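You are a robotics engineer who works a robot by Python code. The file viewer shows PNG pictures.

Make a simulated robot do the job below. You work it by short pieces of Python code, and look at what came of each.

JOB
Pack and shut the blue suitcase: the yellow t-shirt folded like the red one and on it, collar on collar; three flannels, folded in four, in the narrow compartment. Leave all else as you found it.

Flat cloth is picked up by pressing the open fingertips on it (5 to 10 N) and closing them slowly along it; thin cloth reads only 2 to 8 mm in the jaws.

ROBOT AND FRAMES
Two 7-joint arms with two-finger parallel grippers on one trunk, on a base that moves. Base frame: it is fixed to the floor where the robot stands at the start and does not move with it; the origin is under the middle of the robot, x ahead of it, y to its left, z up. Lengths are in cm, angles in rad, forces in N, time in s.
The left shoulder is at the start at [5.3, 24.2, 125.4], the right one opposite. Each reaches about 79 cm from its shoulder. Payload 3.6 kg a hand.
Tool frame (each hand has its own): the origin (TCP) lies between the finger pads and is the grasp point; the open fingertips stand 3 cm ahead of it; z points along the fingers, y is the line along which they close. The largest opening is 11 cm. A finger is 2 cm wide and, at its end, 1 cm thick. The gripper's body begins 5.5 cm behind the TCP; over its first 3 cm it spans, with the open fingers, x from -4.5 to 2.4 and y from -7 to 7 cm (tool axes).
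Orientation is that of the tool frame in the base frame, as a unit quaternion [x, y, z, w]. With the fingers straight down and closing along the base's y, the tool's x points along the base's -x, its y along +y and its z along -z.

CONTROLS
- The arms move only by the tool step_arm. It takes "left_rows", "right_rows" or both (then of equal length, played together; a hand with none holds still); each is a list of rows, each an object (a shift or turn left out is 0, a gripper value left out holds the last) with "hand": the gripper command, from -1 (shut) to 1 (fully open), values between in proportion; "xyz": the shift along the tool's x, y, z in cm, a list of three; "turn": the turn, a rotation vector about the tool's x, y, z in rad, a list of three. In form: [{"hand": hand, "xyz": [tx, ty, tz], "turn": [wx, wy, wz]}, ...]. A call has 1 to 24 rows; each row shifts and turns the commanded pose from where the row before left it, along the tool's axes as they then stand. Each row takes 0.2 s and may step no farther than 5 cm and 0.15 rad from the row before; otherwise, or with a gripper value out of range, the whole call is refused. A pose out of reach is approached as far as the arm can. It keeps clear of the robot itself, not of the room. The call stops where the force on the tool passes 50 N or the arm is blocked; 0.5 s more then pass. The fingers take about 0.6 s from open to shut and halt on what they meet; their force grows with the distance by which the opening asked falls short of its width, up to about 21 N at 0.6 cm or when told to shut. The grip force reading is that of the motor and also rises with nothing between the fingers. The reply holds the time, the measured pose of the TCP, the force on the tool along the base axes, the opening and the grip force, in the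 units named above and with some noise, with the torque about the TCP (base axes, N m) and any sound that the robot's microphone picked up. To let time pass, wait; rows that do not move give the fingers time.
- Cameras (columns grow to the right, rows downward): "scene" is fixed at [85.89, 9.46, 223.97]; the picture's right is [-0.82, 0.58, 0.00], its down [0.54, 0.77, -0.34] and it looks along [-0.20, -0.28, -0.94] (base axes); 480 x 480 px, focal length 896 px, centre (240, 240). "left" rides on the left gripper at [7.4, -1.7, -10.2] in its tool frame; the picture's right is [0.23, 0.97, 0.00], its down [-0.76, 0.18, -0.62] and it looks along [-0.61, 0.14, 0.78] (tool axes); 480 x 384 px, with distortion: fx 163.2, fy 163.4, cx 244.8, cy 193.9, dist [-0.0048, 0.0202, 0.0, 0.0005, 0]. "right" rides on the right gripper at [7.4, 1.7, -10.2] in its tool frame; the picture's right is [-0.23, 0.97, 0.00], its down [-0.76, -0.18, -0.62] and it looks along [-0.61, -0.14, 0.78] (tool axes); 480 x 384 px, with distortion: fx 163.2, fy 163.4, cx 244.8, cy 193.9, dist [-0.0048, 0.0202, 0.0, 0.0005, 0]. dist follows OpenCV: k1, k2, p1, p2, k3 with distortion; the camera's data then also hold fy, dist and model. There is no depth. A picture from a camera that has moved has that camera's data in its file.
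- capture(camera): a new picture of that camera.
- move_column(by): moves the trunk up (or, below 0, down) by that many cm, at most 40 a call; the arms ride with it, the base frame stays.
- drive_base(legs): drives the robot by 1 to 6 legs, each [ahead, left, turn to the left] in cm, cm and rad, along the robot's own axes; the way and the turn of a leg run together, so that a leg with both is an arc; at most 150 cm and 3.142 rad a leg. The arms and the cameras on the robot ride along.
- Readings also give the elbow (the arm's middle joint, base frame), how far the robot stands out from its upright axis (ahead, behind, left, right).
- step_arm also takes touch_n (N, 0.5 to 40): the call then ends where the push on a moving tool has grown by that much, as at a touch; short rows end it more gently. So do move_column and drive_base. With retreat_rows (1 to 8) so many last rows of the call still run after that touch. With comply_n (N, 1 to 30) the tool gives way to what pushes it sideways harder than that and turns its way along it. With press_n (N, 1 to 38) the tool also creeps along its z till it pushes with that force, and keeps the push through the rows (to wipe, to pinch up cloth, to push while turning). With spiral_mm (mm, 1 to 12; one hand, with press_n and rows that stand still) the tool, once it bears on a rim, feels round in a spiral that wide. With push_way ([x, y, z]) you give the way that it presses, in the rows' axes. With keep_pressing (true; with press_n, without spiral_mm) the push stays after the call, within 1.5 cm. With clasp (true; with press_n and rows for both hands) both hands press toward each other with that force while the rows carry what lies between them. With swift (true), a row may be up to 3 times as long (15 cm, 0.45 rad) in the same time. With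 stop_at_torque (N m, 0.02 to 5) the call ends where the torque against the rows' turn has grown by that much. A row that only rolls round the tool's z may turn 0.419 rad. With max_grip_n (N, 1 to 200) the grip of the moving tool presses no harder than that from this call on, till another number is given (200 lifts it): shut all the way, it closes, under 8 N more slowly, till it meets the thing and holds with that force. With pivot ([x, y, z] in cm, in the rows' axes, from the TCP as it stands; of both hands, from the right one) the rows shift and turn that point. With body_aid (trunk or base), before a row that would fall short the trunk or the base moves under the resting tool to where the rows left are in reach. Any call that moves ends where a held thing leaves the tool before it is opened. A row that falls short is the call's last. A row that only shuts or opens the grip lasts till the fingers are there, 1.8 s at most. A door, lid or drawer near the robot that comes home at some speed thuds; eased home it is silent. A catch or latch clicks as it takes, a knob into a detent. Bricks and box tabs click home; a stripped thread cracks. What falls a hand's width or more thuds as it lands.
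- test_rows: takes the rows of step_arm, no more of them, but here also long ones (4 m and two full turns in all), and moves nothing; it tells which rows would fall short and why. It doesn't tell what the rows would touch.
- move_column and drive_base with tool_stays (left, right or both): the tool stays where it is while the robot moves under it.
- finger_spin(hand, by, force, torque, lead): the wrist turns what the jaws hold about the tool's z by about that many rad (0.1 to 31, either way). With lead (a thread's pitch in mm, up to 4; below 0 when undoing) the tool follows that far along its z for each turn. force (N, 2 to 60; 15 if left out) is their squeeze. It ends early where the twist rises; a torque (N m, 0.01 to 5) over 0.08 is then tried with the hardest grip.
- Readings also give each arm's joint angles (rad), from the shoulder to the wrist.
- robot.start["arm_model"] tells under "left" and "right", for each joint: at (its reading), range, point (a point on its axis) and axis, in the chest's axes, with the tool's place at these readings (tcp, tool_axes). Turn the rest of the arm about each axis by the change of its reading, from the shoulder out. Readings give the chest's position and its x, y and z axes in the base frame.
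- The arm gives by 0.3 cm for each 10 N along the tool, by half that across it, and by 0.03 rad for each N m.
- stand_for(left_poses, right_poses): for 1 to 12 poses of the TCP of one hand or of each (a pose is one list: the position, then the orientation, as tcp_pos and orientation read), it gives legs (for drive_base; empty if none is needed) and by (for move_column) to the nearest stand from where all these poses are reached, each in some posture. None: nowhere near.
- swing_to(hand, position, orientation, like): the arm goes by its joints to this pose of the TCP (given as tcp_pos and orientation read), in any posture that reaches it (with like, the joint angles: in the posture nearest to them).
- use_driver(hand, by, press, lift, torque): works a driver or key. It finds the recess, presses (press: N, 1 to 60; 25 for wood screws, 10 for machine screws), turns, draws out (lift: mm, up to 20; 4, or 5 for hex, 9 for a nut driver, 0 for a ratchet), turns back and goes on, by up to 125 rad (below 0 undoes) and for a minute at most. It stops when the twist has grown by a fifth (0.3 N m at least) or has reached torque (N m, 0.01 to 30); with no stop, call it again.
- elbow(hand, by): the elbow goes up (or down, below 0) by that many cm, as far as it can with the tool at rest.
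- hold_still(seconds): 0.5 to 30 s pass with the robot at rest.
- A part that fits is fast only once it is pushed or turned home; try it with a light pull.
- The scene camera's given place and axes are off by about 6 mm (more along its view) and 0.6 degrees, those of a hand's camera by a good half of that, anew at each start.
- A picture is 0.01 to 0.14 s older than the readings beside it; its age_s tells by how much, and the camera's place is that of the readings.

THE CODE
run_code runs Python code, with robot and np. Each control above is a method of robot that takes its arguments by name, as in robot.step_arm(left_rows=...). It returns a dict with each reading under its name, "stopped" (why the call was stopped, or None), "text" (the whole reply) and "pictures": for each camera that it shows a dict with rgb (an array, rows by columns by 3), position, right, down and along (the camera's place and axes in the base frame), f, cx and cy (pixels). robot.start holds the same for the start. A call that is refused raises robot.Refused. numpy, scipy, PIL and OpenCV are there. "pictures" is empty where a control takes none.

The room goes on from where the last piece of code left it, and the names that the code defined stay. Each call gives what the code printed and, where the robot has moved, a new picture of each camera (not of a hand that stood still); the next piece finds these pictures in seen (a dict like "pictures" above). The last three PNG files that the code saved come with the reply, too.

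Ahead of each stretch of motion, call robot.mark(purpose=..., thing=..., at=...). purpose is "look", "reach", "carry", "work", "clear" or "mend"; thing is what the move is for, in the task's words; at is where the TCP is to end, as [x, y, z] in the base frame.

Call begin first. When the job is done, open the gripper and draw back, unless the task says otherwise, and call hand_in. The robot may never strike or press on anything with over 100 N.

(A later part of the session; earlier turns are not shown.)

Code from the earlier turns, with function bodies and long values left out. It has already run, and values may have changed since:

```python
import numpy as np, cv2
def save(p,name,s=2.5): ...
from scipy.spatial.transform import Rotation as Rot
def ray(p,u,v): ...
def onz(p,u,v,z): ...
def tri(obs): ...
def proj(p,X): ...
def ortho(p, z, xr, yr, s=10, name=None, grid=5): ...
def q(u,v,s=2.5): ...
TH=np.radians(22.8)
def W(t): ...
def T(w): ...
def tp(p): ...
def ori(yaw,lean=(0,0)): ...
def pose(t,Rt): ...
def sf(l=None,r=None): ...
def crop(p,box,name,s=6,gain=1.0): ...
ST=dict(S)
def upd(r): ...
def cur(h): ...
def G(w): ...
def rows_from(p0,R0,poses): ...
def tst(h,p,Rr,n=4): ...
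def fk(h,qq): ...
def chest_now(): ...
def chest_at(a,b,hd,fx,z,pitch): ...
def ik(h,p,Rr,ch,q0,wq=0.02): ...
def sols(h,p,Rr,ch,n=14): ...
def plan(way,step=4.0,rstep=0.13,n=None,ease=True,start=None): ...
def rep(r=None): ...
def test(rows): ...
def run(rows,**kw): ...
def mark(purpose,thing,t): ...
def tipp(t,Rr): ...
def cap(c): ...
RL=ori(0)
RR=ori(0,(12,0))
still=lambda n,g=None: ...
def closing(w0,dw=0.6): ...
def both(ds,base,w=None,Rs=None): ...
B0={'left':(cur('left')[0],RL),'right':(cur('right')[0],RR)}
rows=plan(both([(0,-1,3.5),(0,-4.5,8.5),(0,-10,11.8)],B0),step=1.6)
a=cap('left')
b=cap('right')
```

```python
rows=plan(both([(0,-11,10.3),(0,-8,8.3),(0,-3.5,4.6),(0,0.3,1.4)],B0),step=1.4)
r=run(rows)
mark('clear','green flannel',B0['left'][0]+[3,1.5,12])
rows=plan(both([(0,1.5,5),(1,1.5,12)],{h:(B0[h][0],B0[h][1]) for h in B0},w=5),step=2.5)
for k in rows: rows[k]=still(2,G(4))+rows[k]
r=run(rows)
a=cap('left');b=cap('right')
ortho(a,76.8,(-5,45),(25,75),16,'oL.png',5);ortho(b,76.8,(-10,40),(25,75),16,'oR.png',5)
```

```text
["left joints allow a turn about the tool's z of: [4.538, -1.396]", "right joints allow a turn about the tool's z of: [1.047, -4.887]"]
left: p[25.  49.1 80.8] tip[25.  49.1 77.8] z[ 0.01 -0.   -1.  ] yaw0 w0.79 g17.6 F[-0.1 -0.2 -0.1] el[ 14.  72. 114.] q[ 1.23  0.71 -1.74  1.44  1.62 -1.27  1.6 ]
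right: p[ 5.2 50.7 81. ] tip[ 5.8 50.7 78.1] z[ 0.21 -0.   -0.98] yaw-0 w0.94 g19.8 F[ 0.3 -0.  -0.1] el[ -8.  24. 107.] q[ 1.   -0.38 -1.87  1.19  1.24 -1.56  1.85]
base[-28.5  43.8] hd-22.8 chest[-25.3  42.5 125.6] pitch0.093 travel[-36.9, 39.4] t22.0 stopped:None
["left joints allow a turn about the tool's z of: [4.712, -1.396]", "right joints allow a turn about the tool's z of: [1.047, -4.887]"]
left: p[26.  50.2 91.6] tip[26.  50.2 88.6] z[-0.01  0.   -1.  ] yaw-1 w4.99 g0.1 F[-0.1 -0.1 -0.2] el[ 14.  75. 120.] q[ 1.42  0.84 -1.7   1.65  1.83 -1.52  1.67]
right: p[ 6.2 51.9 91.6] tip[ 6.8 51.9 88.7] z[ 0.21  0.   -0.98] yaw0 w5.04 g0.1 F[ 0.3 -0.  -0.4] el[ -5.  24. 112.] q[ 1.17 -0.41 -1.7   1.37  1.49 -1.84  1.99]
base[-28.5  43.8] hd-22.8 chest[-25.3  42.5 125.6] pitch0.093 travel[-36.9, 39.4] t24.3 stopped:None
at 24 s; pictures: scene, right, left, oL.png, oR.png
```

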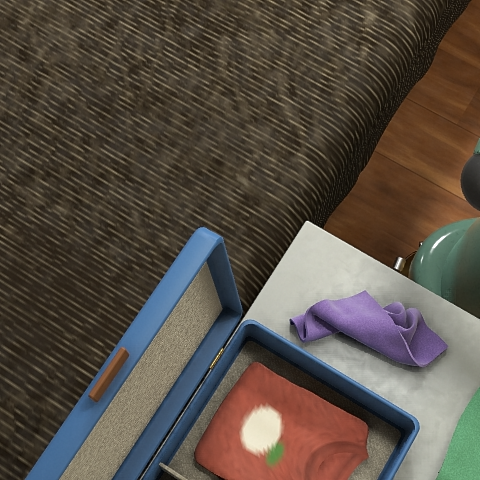

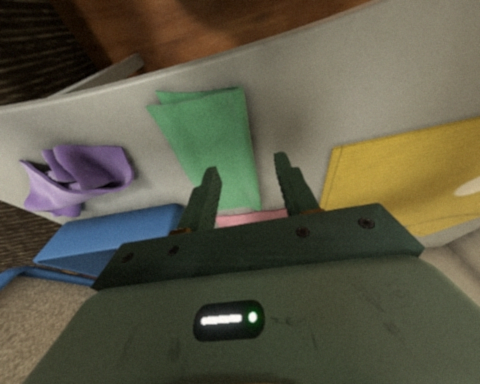

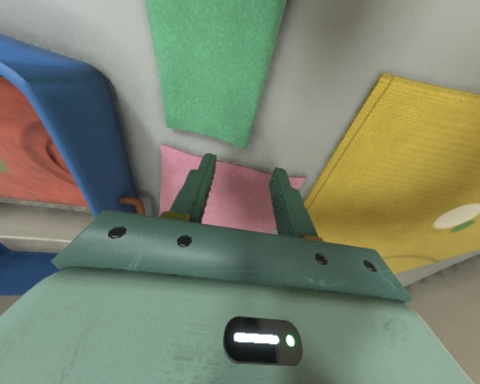

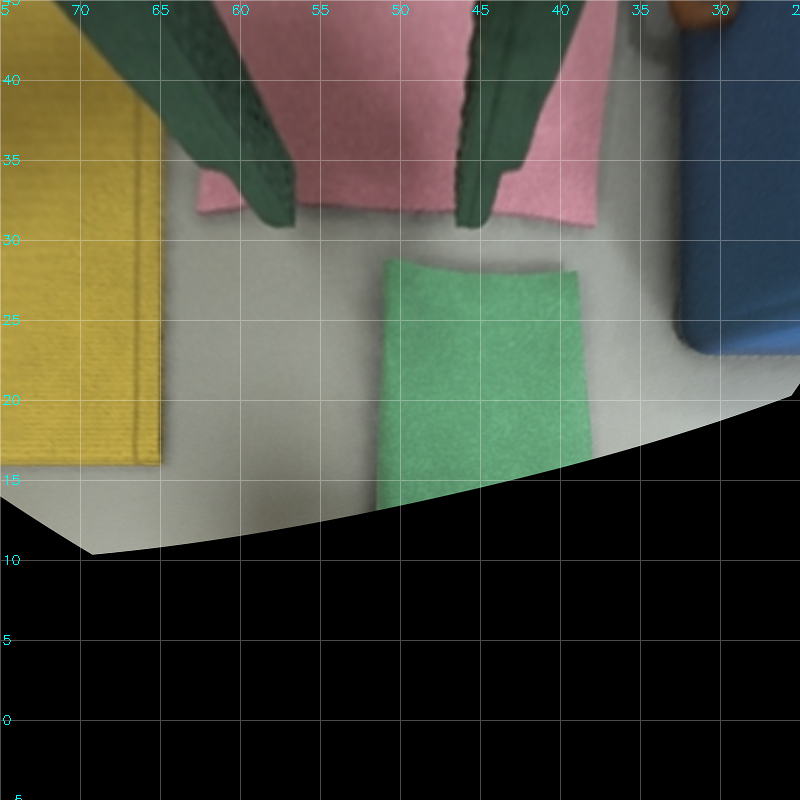

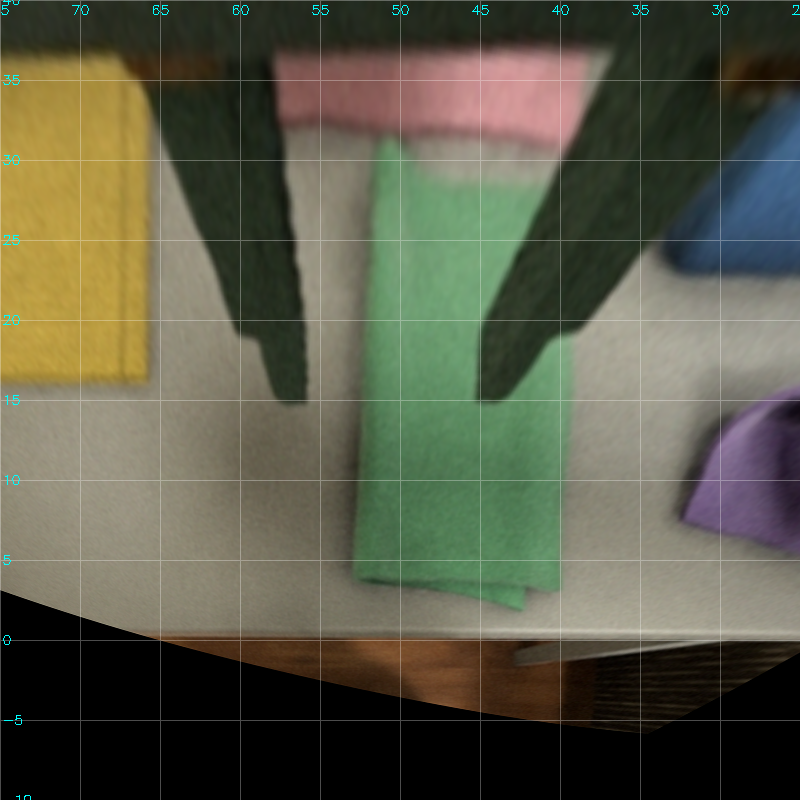

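```python
mark('reach','pink flannel',(52,49,80))
RL=ori(0,(12,0));RR=ori(0,(28,0))
rows=plan({'left':[((42,49.5,101),RL,5)],'right':[((21,50.5,101),RR,5)]})
if test(rows):
    r=run(rows)
    r=upd(robot.move_column(by=-12));print(r['text']);rep(r)
```

```text
test 6 rows: right hand would fall short: row 2, 3, 4, 5, 6 (row 2: joint 2 at its end (1 is at the shoulder); short by 2.0 cm and 0.035 rad; no clear posture reaches the last pose from here; it does with the base 7.1 cm ahead and 7.1 to the left; it does with the tool turned by [0.227, -0.105, 0.087] rad about the base axes; with body_aid the robot looks for a place from which the rows are in reach)
at 24 s; pictures: scene
```

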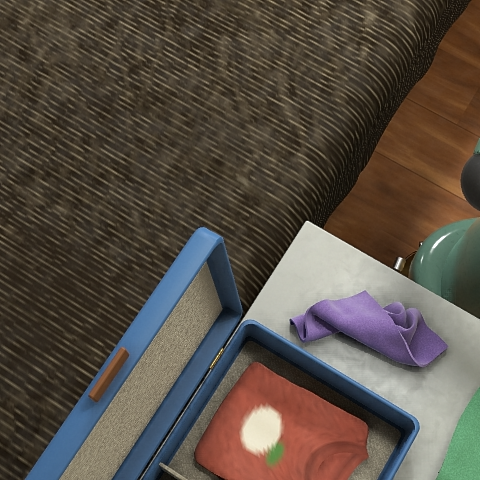

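```python
r=upd(robot.move_column(by=-12,tool_stays='both'));print(r['text']);rep(r)
```

```text
time: 25.5
left_tcp_pos: [47.77, 27.09, 91.57]
left_orientation: [-0.193, 0.981, 0.0, -0.003]
left_wrist_force: [-0.1, 0.3, -0.2]
left_wrist_torque: [-0.03, -0.01, -0.01]
left_gripper_width: 4.99
left_grasp_force: 0.1
left_joint angles: [1.515, 0.887, -1.705, 1.733, 1.89, -1.583, 1.73]
left_elbow: [27.7, 46.51, 118.0]
right_tcp_pos: [28.82, 21.02, 91.66]
right_orientation: [-0.2, 0.974, 0.021, 0.101]
right_wrist_force: [0.1, 0.2, -0.4]
right_wrist_torque: [-0.01, 0.0, 0.01]
right_gripper_width: 5.04
right_grasp_force: 0.1
right_joint angles: [1.133, -0.41, -1.574, 1.436, 1.525, -2.061, 2.073]
right_elbow: [29.51, -9.1, 107.72]
right hand out of reach, approached as far as the arm can: row 1
trunk travel left (down, up): [-33.7, 42.6]
robot x, y, heading: [-0.08, 0.02, 0.0]
stands out: [53.0, 28.0, 53.0, 31.0]
chest position: [4.22, 0.01, 122.36]
chest axes: [[0.9932, 0.0, -0.1165], [0.0, 1.0, -0.0002], [0.1165, 0.0002, 0.9932]]
left: p[26.1 50.2 91.6] tip[26.  50.2 88.6] z[-0.01  0.   -1.  ] yaw-1 w4.99 g0.1 F[ 0.   0.3 -0.2] el[ 15.  76. 118.] q[ 1.52  0.89 -1.7   1.73  1.89 -1.58  1.73]
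right: p[ 6.2 52.  91.7] tip[ 6.9 52.  88.7] z[ 0.21  0.   -0.98] yaw0 w5.04 g0.1 F[ 0.2  0.1 -0.4] el[ -5.  24. 108.] q[ 1.13 -0.41 -1.57  1.44  1.52 -2.06  2.07]
base[-28.5  43.8] hd-22.8 chest[-24.6  42.1 122.4] pitch0.117 travel[-33.7, 42.6] t25.5 stopped:None
at 26 s; pictures: scene
```

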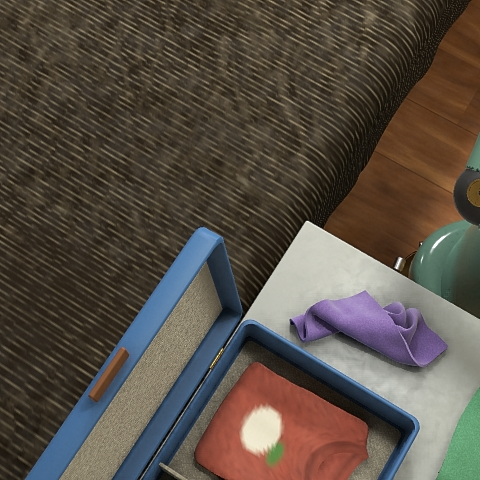

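```python
def base_now():
    b=ST['robot x, y, heading'];return T([b[0],b[1],0])[:2],b[2]-TH
def leg_to(a,b,hd):
    p,h=base_now();dh=np.radians(hd)-h;d=Rot.from_euler('z',-h).apply([a-p[0],b-p[1],0])[:2]
    if abs(dh)>1e-4:   # constant body speed along an arc
        M=np.array([[np.sin(dh),-(1-np.cos(dh))],[1-np.cos(dh),np.sin(dh)]])/dh;d=np.linalg.solve(M,d)
    return [float(d[0]),float(d[1]),float(dh)]
def odd(r): print([l for l in r['text'].split('\n') if not l.startswith(('left_','right_','time','trunk travel','robot x','chest','left joints','right joints'))])
lg=leg_to(-27,51,-14);print(lg)
r=upd(robot.drive_base(legs=[lg],tool_stays='both'));odd(r);rep(r)
RL=ori(0,(20,0));RR=ori(0,(28,0))
rows=plan({'left':[((40,49.3,93),RL,5)],'right':[((20,50.7,93),RR,5)]})
if test(rows): r=run(rows)
```

```text
[-0.8155133177984119, 7.323362366092245, 0.153588974175501]
['stands out: [57.0, 30.0, 42.0, 30.0]']
left: p[25.9 50.1 91.6] tip[25.9 50.1 88.6] z[-0.  0. -1.] yaw-0 w4.99 g0.1 F[ 0.1  0.3 -0.1] el[ 16.  76. 117.] q[ 1.52  0.44 -1.7   1.47  1.93 -1.63  1.78]
right: p[ 6.1 51.8 91.6] tip[ 6.7 51.8 88.6] z[ 0.2   0.   -0.98] yaw0 w5.04 g0.0 F[ 0.3  0.3 -0.3] el[  1.  23. 107.] q[ 1.19 -0.03 -1.57  1.85  1.62 -2.13  2.3 ]
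base[-26.6  51.1] hd-13.9 chest[-22.9  49.9 122.4] pitch0.117 travel[-33.7, 42.6] t28.0 stopped:None
test 5 rows: every row is in reach
["left joints allow a turn about the tool's z of: [4.363, -1.396]", "right joints allow a turn about the tool's z of: [1.571, -5.061]"]
left: p[40.  49.3 93. ] tip[41.  49.3 90.2] z[ 0.34  0.01 -0.94] yaw-0 w4.99 g0.1 F[-0.4 -0.3 -0.8] el[ 16.  71. 116.] q[ 1.51  0.29 -1.63  1.02  1.58 -1.43  1.49]
right: p[20.  50.7 93. ] tip[21.4 50.7 90.3] z[ 0.47  0.   -0.88] yaw-0 w5.04 g0.1 F[ 0.2  0.4 -0.5] el[  1.  23. 108.] q[ 1.22 -0.05 -1.48  1.55  1.22 -1.86  1.88]
base[-26.6  51.1] hd-13.9 chest[-22.9  49.9 122.4] pitch0.117 travel[-33.7, 42.6] t29.6 stopped:None
at 30 s; pictures: scene, right, left
```

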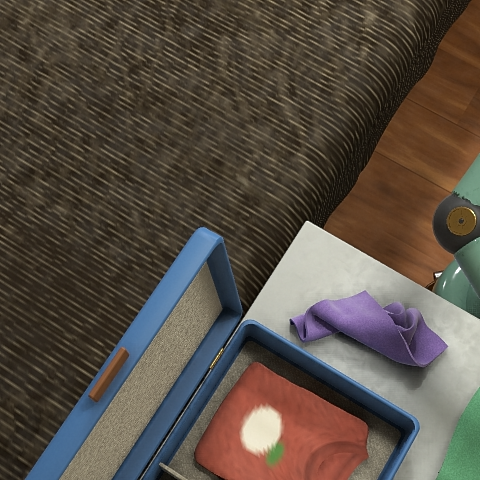

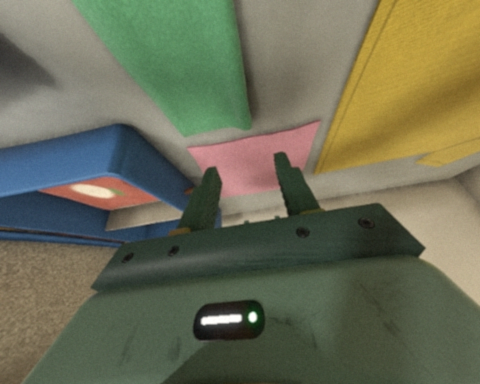

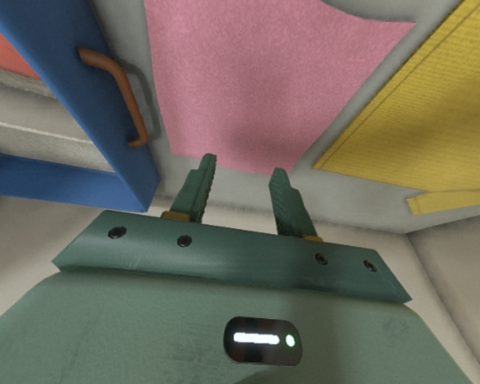

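```python
r=upd(robot.move_column(by=-18,tool_stays='both'));odd(r);rep(r);print(ST['chest position'])
a=cap('left');b=cap('right');L3,R3=a,b
ortho(a,76.8,(25,85),(20,125),11,'oL.png',5);ortho(b,76.8,(5,65),(20,125),11,'oR.png',5);save(a,'l.png',2.5)
```

```text
['stands out: [68.0, 30.0, 42.0, 30.0]']
left: p[40.  49.3 93. ] tip[41.1 49.3 90.2] z[ 0.35 -0.   -0.94] yaw-0 w4.99 g0.0 F[-0.4 -0.1 -0.7] el[ 22.  76. 108.] q[ 2.03  0.48 -1.58  1.49  1.96 -1.86  1.84]
right: p[20.  50.7 93. ] tip[21.4 50.7 90.4] z[ 0.47 -0.   -0.88] yaw0 w5.04 g0.1 F[ 0.3  0.3 -0.1] el[ 11.  23. 102.] q[ 1.79 -0.11 -1.31  1.82  1.93 -2.37  2.41]
base[-26.6  51.1] hd-13.9 chest[-16.4  48.2 104.5] pitch0.308 travel[-15.7, 60.6] t33.0 stopped:None
[9.43, 8.81, 104.5]
at 33 s; pictures: scene, oL.png, oR.png, l.png
```

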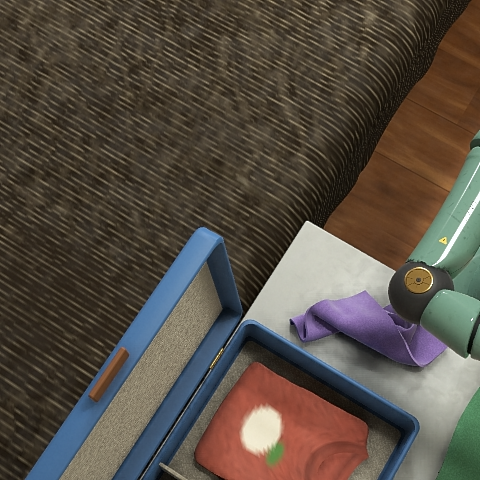

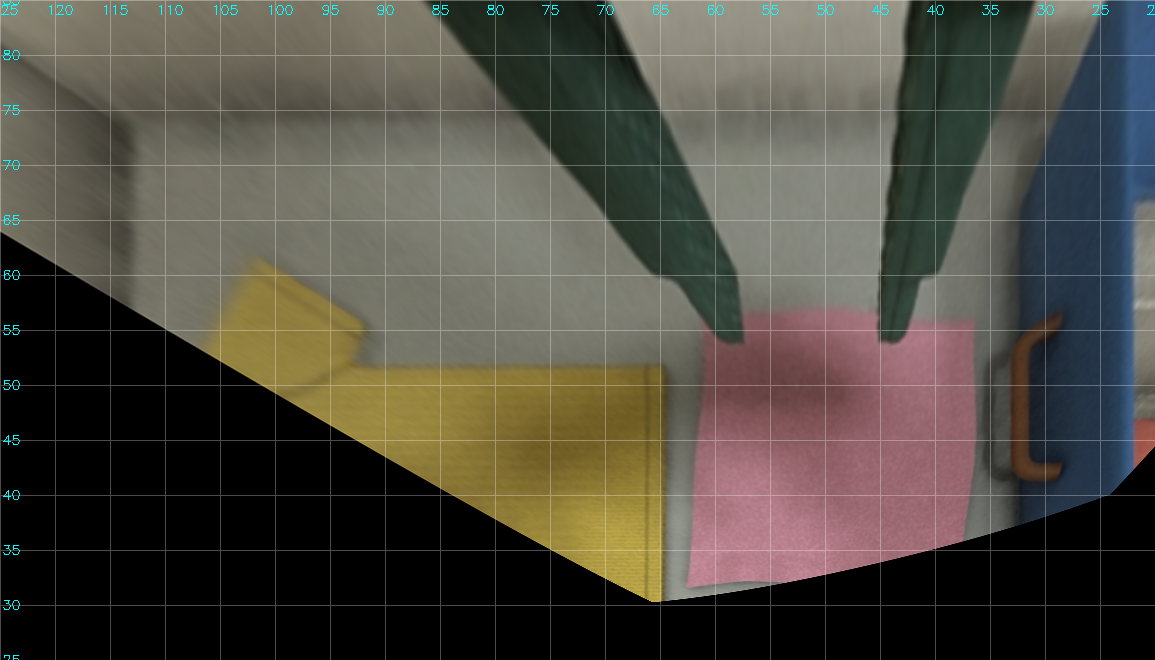

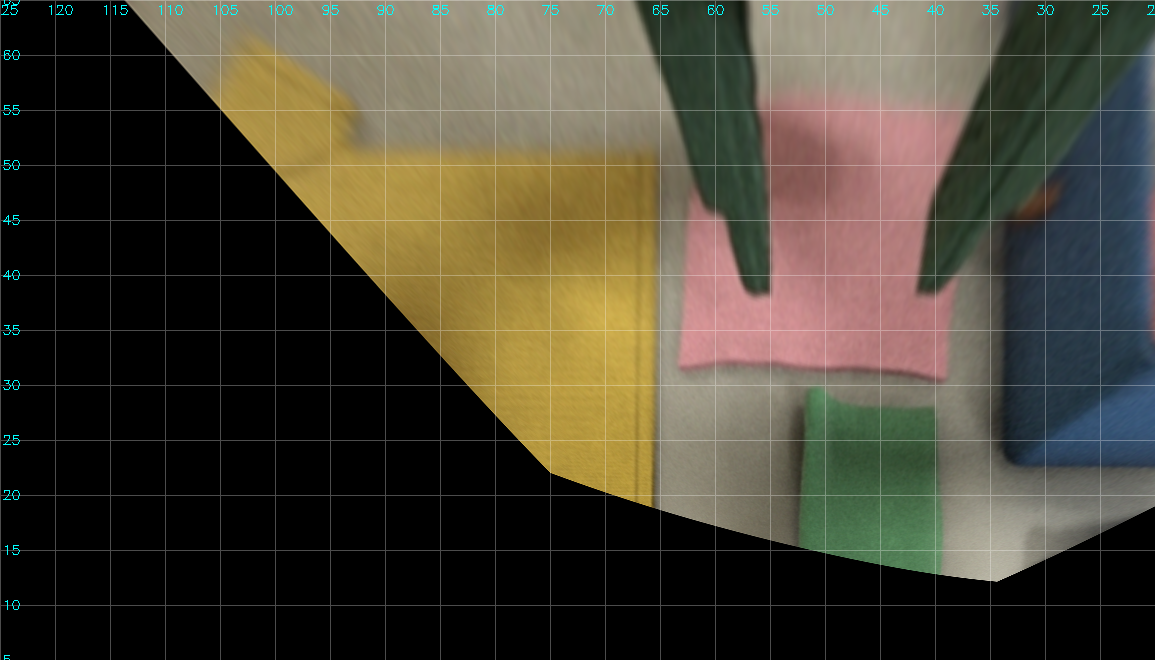

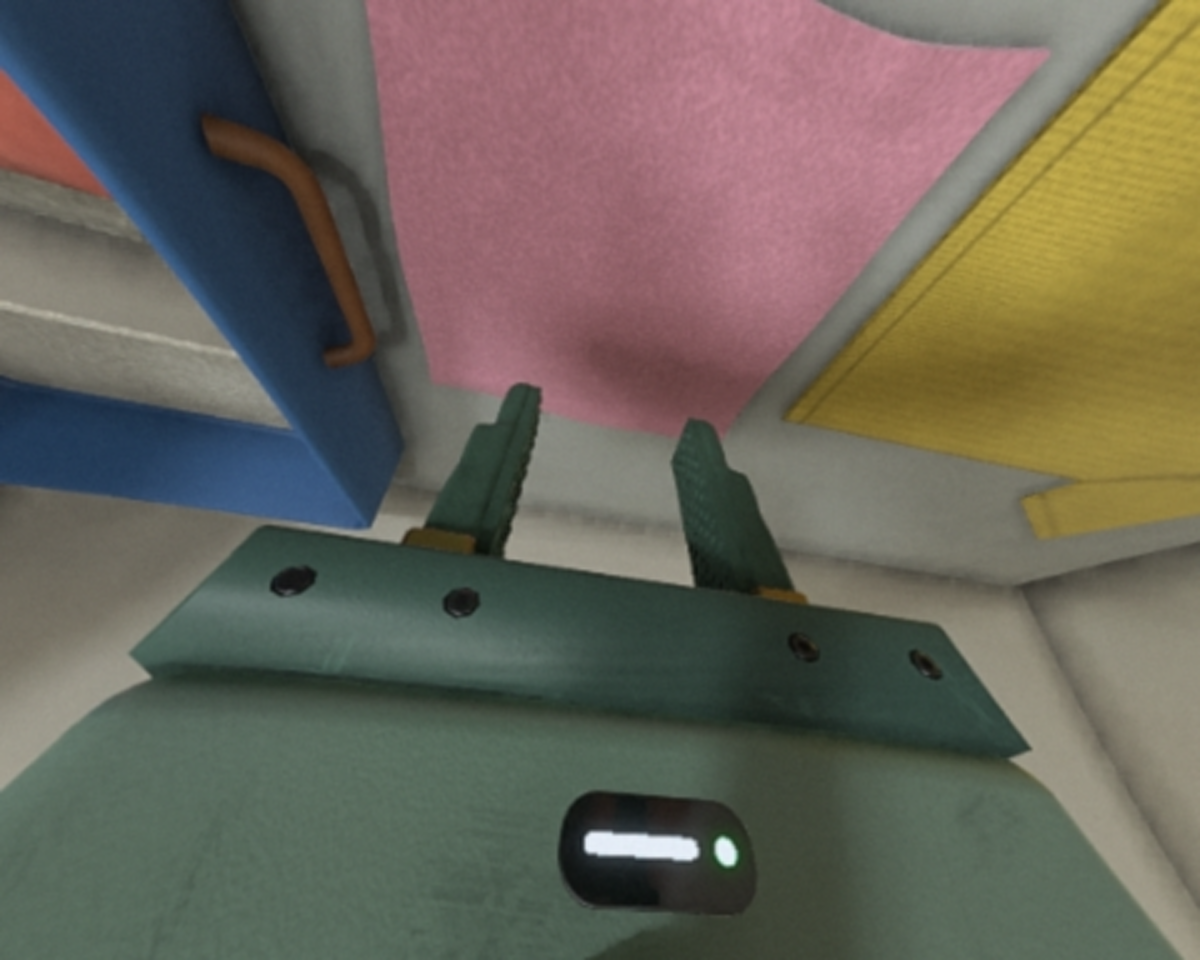

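```python
pl=tipp((54,48.35,77.5),RL);pr=tipp((34.5,50.5,77.6),RR)
B0={'left':(pl,RL),'right':(pr,RR)}
w=both([(0,0,0),(0,0,-1),(0,-4.5,7.5),(0,-10,10.8),(0,-11,9.3),(0,0,0.4)],B0)
w['left']=[(pl+[-4,0,6],RL,None)]+w['left'];w['right']=[(pr+[-4,0,6],RR,None)]+w['right']
test(plan(w))
```

```text
test 16 rows: left hand would fall short: row 8, 9, 10, 11 (row 8: the arm is stretched; short by 1.2 cm and 0.0 rad; another posture of the arm reaches the last pose; with body_aid the robot looks for a place from which the rows are in reach)
at 33 s; pictures: scene
```

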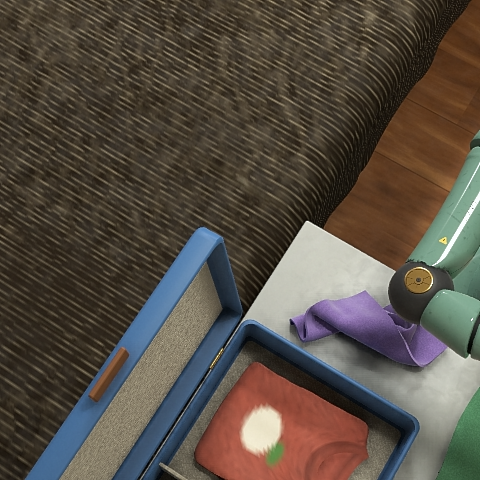

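```python
def tilt(Rr,axis,deg): return Rot.from_rotvec(np.radians(deg)*np.array(axis,float)/np.linalg.norm(axis))*Rr
def tipnow(h):
    p,Rr=cur(h);return p+3*Rr.apply([0,0,1])
def ridge(base,steps,axis,w=None):
    """base {hand:(tip,Rot)}; steps [(delta,tilt_deg)]"""
    return {h:[(tipp(base[h][0]+np.array(d,float),tilt(base[h][1],axis,t)),tilt(base[h][1],axis,t),w) for d,t in steps] for h in base}
print(tilt(ori(0),[-1,0,0],20).apply([0,0,1]))
B0={'left':(np.array([54,48.35,76.7]),RL),'right':(np.array([34.5,50.5,76.8]),RR)}
up=[((0,-1,3.5),4),((0,-4.5,8.5),14),((0,-10,11.8),24)]
dn=[((0,-11,10.3),26),((0,-8,8.3),26),((0,-3.5,4.6),26),((0,0.3,1.4),26)]
ok=test(plan(ridge(B0,[((-4,0,7),0),((0,0,0.8),0),((0,0,0),0)]+up+dn,[-1,0,0])))
def pinch(hands,w0,n=7,way=None,pre=7):
    kw={'press_n':n}
    if way is not None: kw['push_way']=way
    return run({h+'_rows':still(pre)+closing(w0) for h in hands},**kw)
if ok:
    r=run(plan(ridge(B0,[((-3,0,7),0),((0,0,2.5),0),((0,0,0.5),0)],[-1,0,0]),step=3))
    r=run({'left_rows':still(7),'right_rows':still(7)},press_n=7,push_way=[0.41,0,0.91],keep_pressing=True)
```

```text
[ 0.         -0.34202014 -0.93969262]
test 15 rows: right hand would fall short: row 15 (row 15: joint 2 at its end (1 is at the shoulder); short by 2.6 cm and 0.0 rad; no clear posture reaches the last pose from here; it does with the base 7.1 cm ahead and 7.1 to the left; it does with the tool turned by [0.192, 0.14, 0.105] rad about the base axes; with body_aid the robot looks for a place from which the rows are in reach)
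at 33 s; pictures: scene
```

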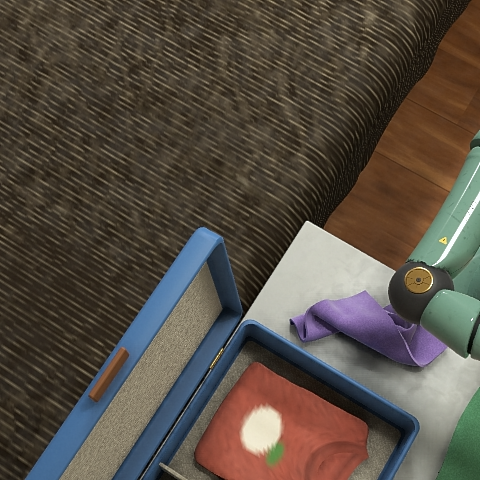

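```python
up=[((0,-1,3.5),4),((0,-4.5,8.5),12),((0,-10,11.8),20)]
dn=[((0,-11.3,10.3),22),((0,-8.3,8.3),18),((0,-3.8,4.6),11),((0,0,1.4),5)]
ok=test(plan(ridge(B0,[((-4,0,7),0),((0,0,0.8),0),((0,0,0),0)]+up+dn,[-1,0,0])))
if ok:
    r=run(plan(ridge(B0,[((-3,0,7),0),((0,0,2.5),0),((0,0,0.5),0)],[-1,0,0]),step=3))
    r=run({'left_rows':still(7),'right_rows':still(7)},press_n=7,push_way=[0.41,0,0.91],keep_pressing=True)
```

```text
test 15 rows: left hand would fall short: row 10 (row 10: the arm is stretched; short by 2.5 cm and 0.052 rad; another posture of the arm reaches the last pose; with body_aid the robot looks for a place from which the rows are in reach)
at 33 s; pictures: scene
```

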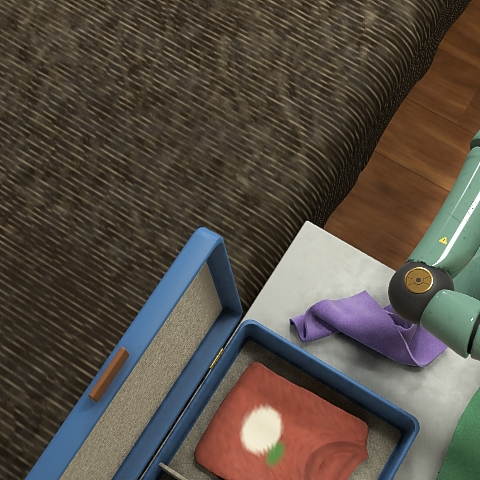

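```python
r=upd(robot.move_column(by=-5,tool_stays='both'));odd(r);rep(r)
ok=test(plan(ridge(B0,[((-4,0,7),0),((0,0,0.8),0),((0,0,0),0)]+up+dn,[-1,0,0])))
if ok:
    r=run(plan(ridge(B0,[((-3,0,7),0),((0,0,2.5),0),((0,0,0.5),0)],[-1,0,0]),step=3))
    r=run({'left_rows':still(7),'right_rows':still(7)},press_n=7,push_way=[0.41,0,0.91],keep_pressing=True)
```

```text
['stands out: [68.0, 30.0, 43.0, 30.0]']
left: p[40.1 49.3 93.1] tip[41.1 49.3 90.3] z[ 0.35 -0.   -0.94] yaw-0 w4.99 g0.1 F[-0.3 -0.3 -0.7] el[ 24.  76. 106.] q[ 2.21  0.51 -1.55  1.56  2.11 -1.99  1.93]
right: p[20.1 50.6 93. ] tip[21.5 50.6 90.3] z[ 0.47 -0.   -0.88] yaw0 w5.04 g0.2 F[ 0.4  0.6 -0.6] el[ 13.  23. 102.] q[ 2.03 -0.13 -1.27  1.82  2.14 -2.41  2.51]
base[-26.6  51.1] hd-13.9 chest[-14.   47.6  99.3] pitch0.379 travel[-10.7, 65.6] t34.3 stopped:None
test 15 rows: every row is in reach
["left joints allow a turn about the tool's z of: [4.363, -1.571]", "right joints allow a turn about the tool's z of: [1.396, -4.712]"]
left: p[52.9 48.4 79.9] tip[53.9 48.4 77.1] z[ 0.34  0.   -0.94] yaw0 w4.99 g0.1 F[-0.4 -0.2 -0.6] el[25. 67. 97.] q[ 1.9   0.24 -1.47  0.82  1.71 -1.63  1.34]
right: p[33.  50.6 80.1] tip[34.4 50.6 77.4] z[ 0.47 -0.   -0.88] yaw-0 w5.04 g0.1 F[0.3 0.3 0. ] el[12. 25. 90.] q[ 1.62 -0.19 -1.26  1.38  1.4  -2.04  1.82]
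base[-26.6  51.1] hd-13.9 chest[-14.1  47.7  99.4] pitch0.378 travel[-10.7, 65.6] t37.0 stopped:None
["left joints allow a turn about the tool's z of: [4.189, -1.571]", "right joints allow a turn about the tool's z of: [1.396, -4.712]"]
left: p[52.8 48.4 79.5] tip[53.8 48.4 76.7] z[ 0.34  0.   -0.94] yaw0 w4.99 g0.0 F[ 1.8 -0.3  7. ] el[25. 68. 97.] q[ 1.88  0.24 -1.47  0.82  1.7  -1.62  1.34]
right: p[33.  50.6 79.4] tip[34.4 50.6 76.8] z[ 0.47  0.   -0.88] yaw-0 w5.04 g0.1 F[0.9 0.1 8. ] el[12. 25. 90.] q[ 1.61 -0.19 -1.27  1.37  1.37 -2.02  1.81]
base[-26.6  51.1] hd-13.9 chest[-14.2  47.7  99.4] pitch0.376 travel[-10.7, 65.6] t38.6 stopped:None
at 39 s; pictures: scene, right, left
```

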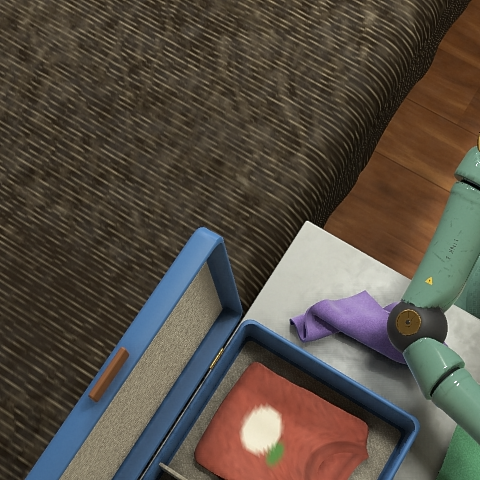

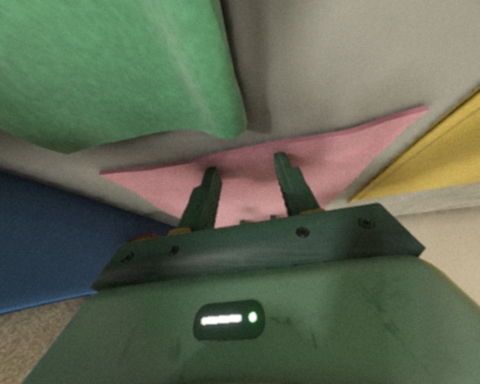

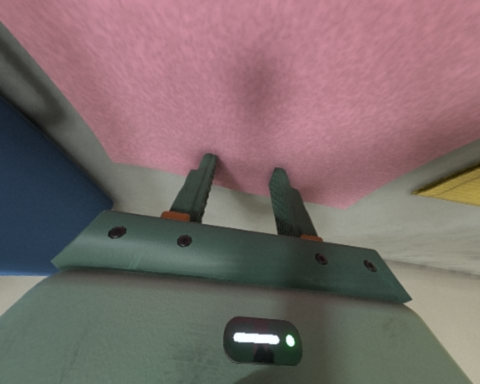

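```python
r=run({'left_rows':closing(5),'right_rows':closing(5)},press_n=7,push_way=[0.41,0,0.91])
if min(ST['left_gripper_width'],ST['right_gripper_width'])>0.4:
    mark('work','pink flannel',B0['left'][0]+[0,0,4])
    r=run(plan(ridge(B0,up,[-1,0,0]),step=1.8))
a=cap('left');b=cap('right');save(a,'l.png',2);save(b,'r.png',2)
```

```text
["left joints allow a turn about the tool's z of: [4.189, -1.571]", "right joints allow a turn about the tool's z of: [1.396, -4.712]"]
left: p[52.7 48.3 79.5] tip[53.7 48.3 76.7] z[ 0.34 -0.   -0.94] yaw0 w0.94 g20.4 F[-0.4  0.7  7.8] el[25. 68. 97.] q[ 1.88  0.24 -1.47  0.83  1.69 -1.62  1.34]
right: p[33.  50.6 79.4] tip[34.4 50.6 76.8] z[ 0.47 -0.   -0.88] yaw-0 w1.06 g19.4 F[1.  0.4 6.8] el[12. 25. 89.] q[ 1.61 -0.2  -1.27  1.37  1.37 -2.02  1.8 ]
base[-26.6  51.1] hd-13.9 chest[-14.2  47.7  99.4] pitch0.376 travel[-10.7, 65.6] t41.9 stopped:None
["left joints allow a turn about the tool's z of: [4.189, -1.745]", "right joints allow a turn about the tool's z of: [1.222, -5.061]"]
left: p[53.1 39.4 90.8] tip[54.1 38.4 88.1] z[ 0.34 -0.32 -0.88] yaw7 w0.82 g18.6 F[-1.6 -0.3 -1.1] el[ 23.  62. 102.] q[ 2.02  0.05 -1.26  0.54  1.81 -1.56  1.24]
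right: p[33.3 41.3 90.7] tip[34.7 40.4 88.2] z[ 0.47 -0.3  -0.83] yaw10 w1.03 g19.1 F[ 1.5  0.9 -0.3] el[ 13.  21. 100.] q[ 1.97 -0.07 -1.34  1.43  1.9  -2.44  1.94]
base[-26.6  51.1] hd-13.9 chest[-14.1  47.7  99.4] pitch0.377 travel[-10.7, 65.6] t44.5 stopped:None
at 45 s; pictures: scene, right, left, l.png, r.png
```

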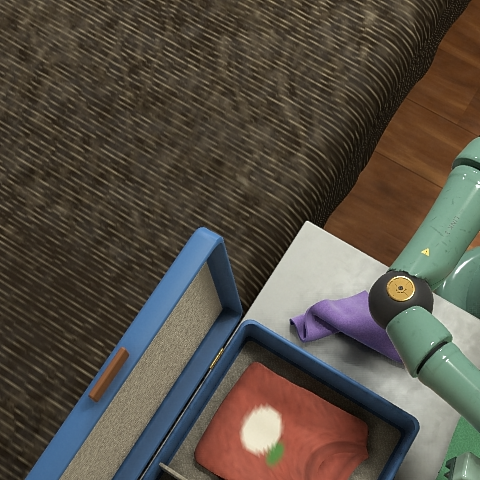

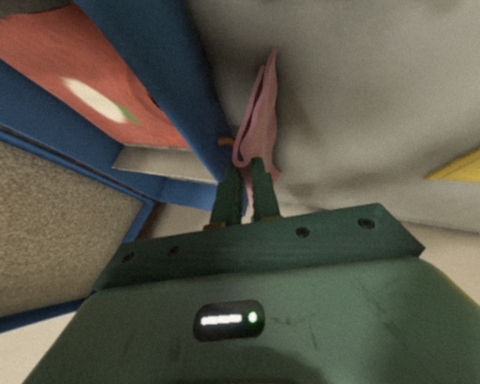

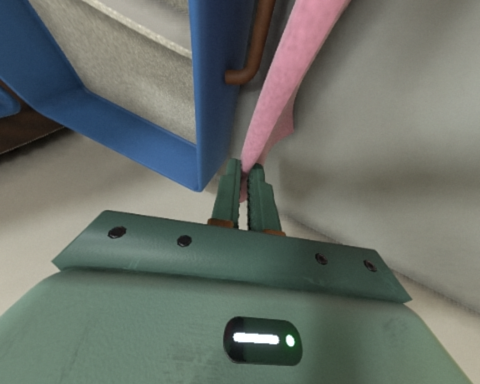

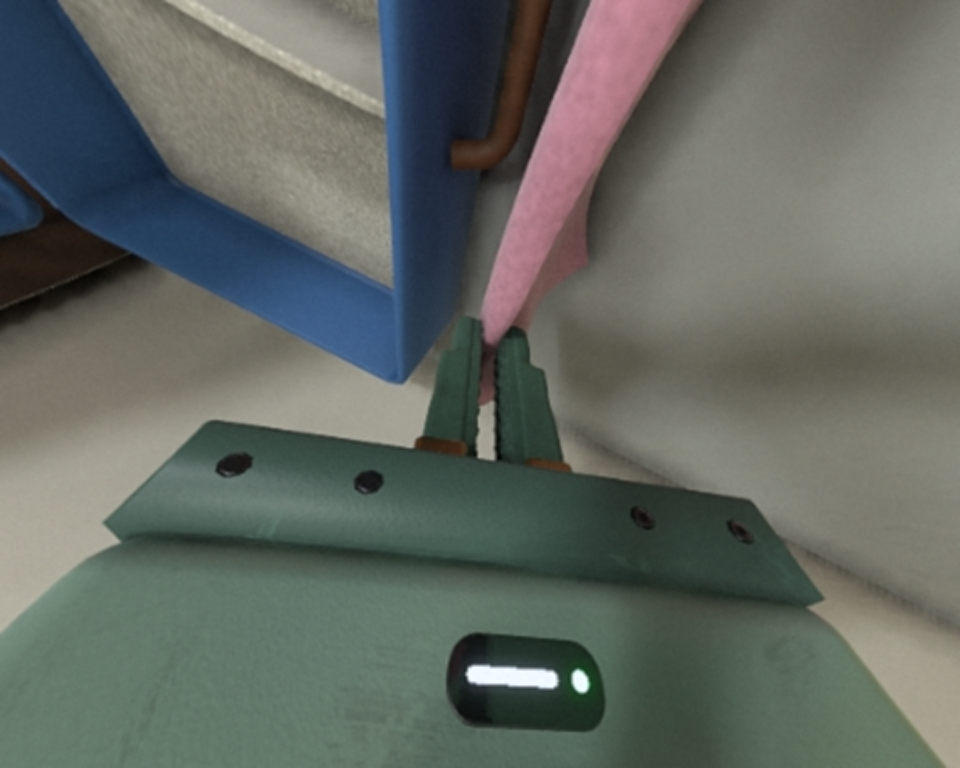

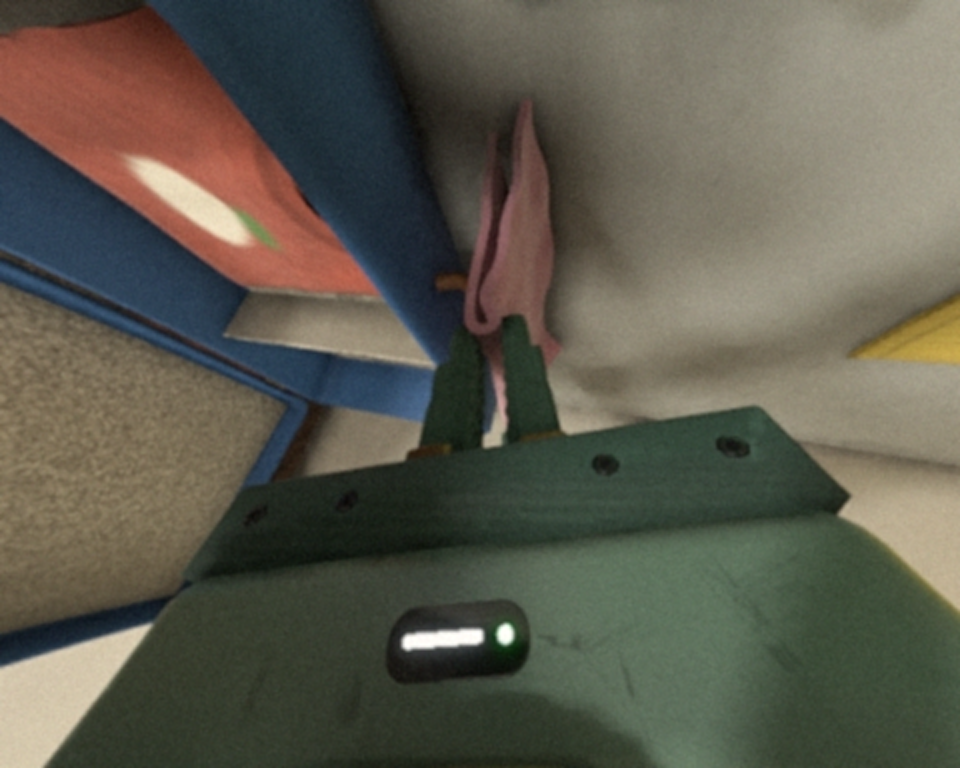

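```python
dn=[((0,-11.3,10.5),22),((0,-7.8,8.8),18),((0,-3.6,5.0),11),((0,0,1.4),5)]
r=run(plan(ridge(B0,dn,[-1,0,0]),step=1.4))
mark('clear','pink flannel',B0['left'][0]+[-6,4,17])
rows=plan(ridge(B0,[((0,1.0,5),3),((-5,4,14),0)],[-1,0,0],w=5),step=2.8)
for k in rows: rows[k]=still(2,G(4))+rows[k]
r=run(rows)
a=cap('left');b=cap('right')
ortho(a,76.8,(20,70),(25,75),16,'oL.png',5);ortho(b,76.8,(10,60),(25,75),16,'oR.png',5)
```

```text
["left joints allow a turn about the tool's z of: [4.363, -1.571]", "right joints allow a turn about the tool's z of: [1.222, -4.712]"]
left: p[52.9 48.6 80.8] tip[53.9 48.4 78. ] z[ 0.34 -0.08 -0.94] yaw2 w0.82 g18.1 F[-0.8 -0.5 -0.7] el[25. 70. 97.] q[ 1.89  0.3  -1.43  0.9   1.72 -1.6   1.34]
right: p[33.2 50.7 80.8] tip[34.6 50.4 78.2] z[ 0.47 -0.08 -0.88] yaw3 w1.03 g18.9 F[ 0.8  0.5 -0.2] el[12. 26. 92.] q[ 1.7  -0.23 -1.32  1.32  1.47 -2.08  1.84]
base[-26.6  51.1] hd-13.9 chest[-14.   47.6  99.3] pitch0.379 travel[-10.7, 65.6] t49.7 stopped:None
["left joints allow a turn about the tool's z of: [4.887, -1.745]", "right joints allow a turn about the tool's z of: [0.873, -5.236]"]
left: p[48.  52.3 93.6] tip[49.  52.3 90.7] z[ 0.34  0.   -0.94] yaw0 w5.02 g0.1 F[-0.1 -0.2 -0.6] el[ 24.  74. 104.] q[ 2.12  0.45 -1.44  1.2   2.01 -1.99  1.62]
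right: p[28.1 54.6 93.3] tip[29.5 54.5 90.7] z[ 0.47 -0.   -0.88] yaw-0 w5.04 g0.0 F[ 0.6  0.5 -0.2] el[ 13.  28. 101.] q[ 1.97 -0.29 -1.22  1.4   1.86 -2.29  2.13]
base[-26.6  51.1] hd-13.9 chest[-14.1  47.7  99.5] pitch0.377 travel[-10.7, 65.6] t52.0 stopped:None
at 52 s; pictures: scene, right, left, oL.png, oR.png
```

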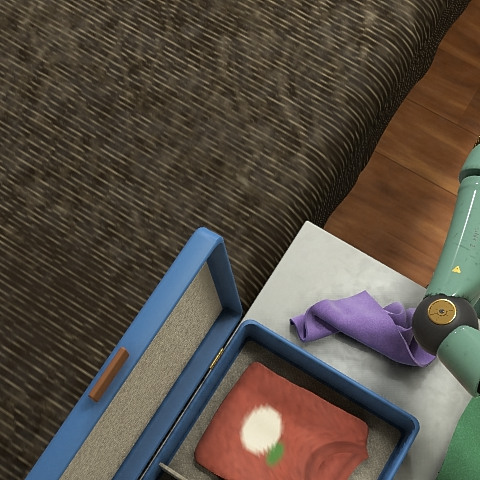

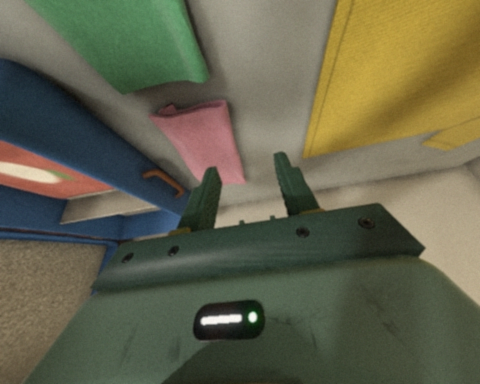

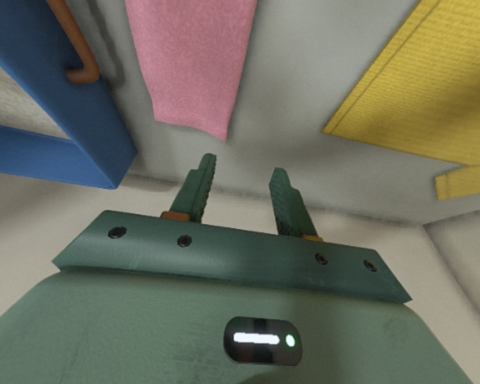

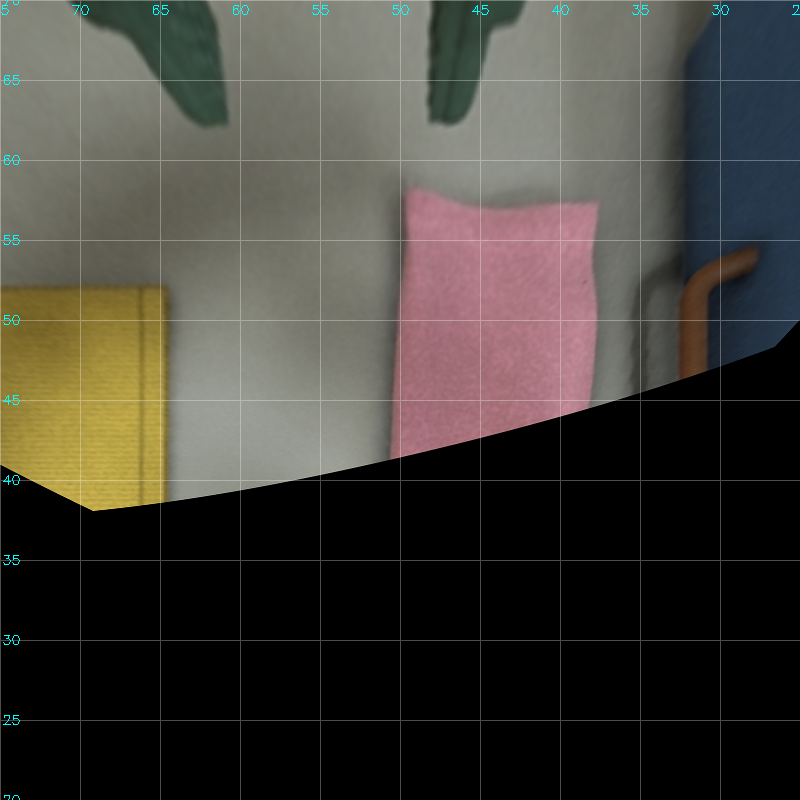

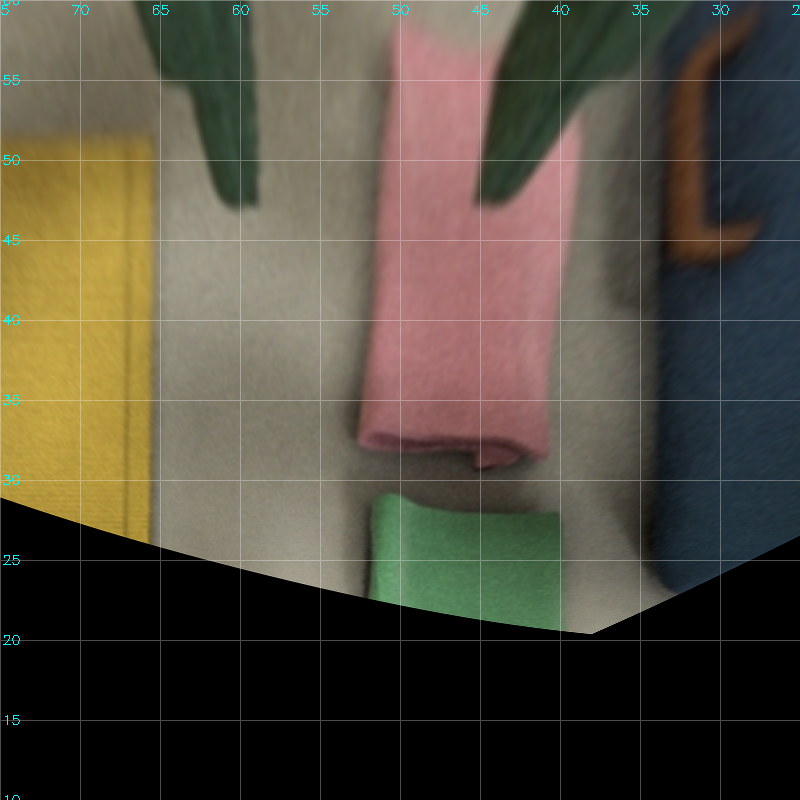

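```python
crop(b,(130,70,270,200),'c1.png',7,1.3)
crop(a,(110,0,280,150),'c2.png',6,1.1)
def chest_model(a_,b_,hd,z):
    pit=(0.306+0.0118*(125.5-z))**2
    return chest_at(a_,b_,hd,35.0*np.sin(pit),z,pit)
print(chest_model(-26.6,51.1,-13.9,99.4)[0],chest_now()[0])
def follow(h,poses,ch,q0):
    out=[];x=np.array(q0,float)
    for p,Rr in poses:
        x,e,el=ik(h,p,Rr,ch,x,wq=0.3);x,e,el=ik(h,p,Rr,ch,x,wq=0.02);out.append((x,e,el))
    return out
def oriy(yaw,lean):  # lean about own closing axis: fingers tipped away from the camera side
    return ori(yaw)*Rot.from_rotvec([0,-np.radians(lean),0])
print(oriy(0,20).apply([0,0,1]),oriy(-90,-30).apply([0,0,1]),oriy(90,30).apply([0,0,1]))
```

```text
[-14.09356165  48.00496941  99.4       ] [-14.13630814  47.6839102   99.49      ]
[ 0.34202014  0.         -0.93969262] [-1.11022302e-16  5.00000000e-01 -8.66025404e-01] [ 1.11022302e-16  5.00000000e-01 -8.66025404e-01]
at 52 s; pictures: c1.png, c2.png
```

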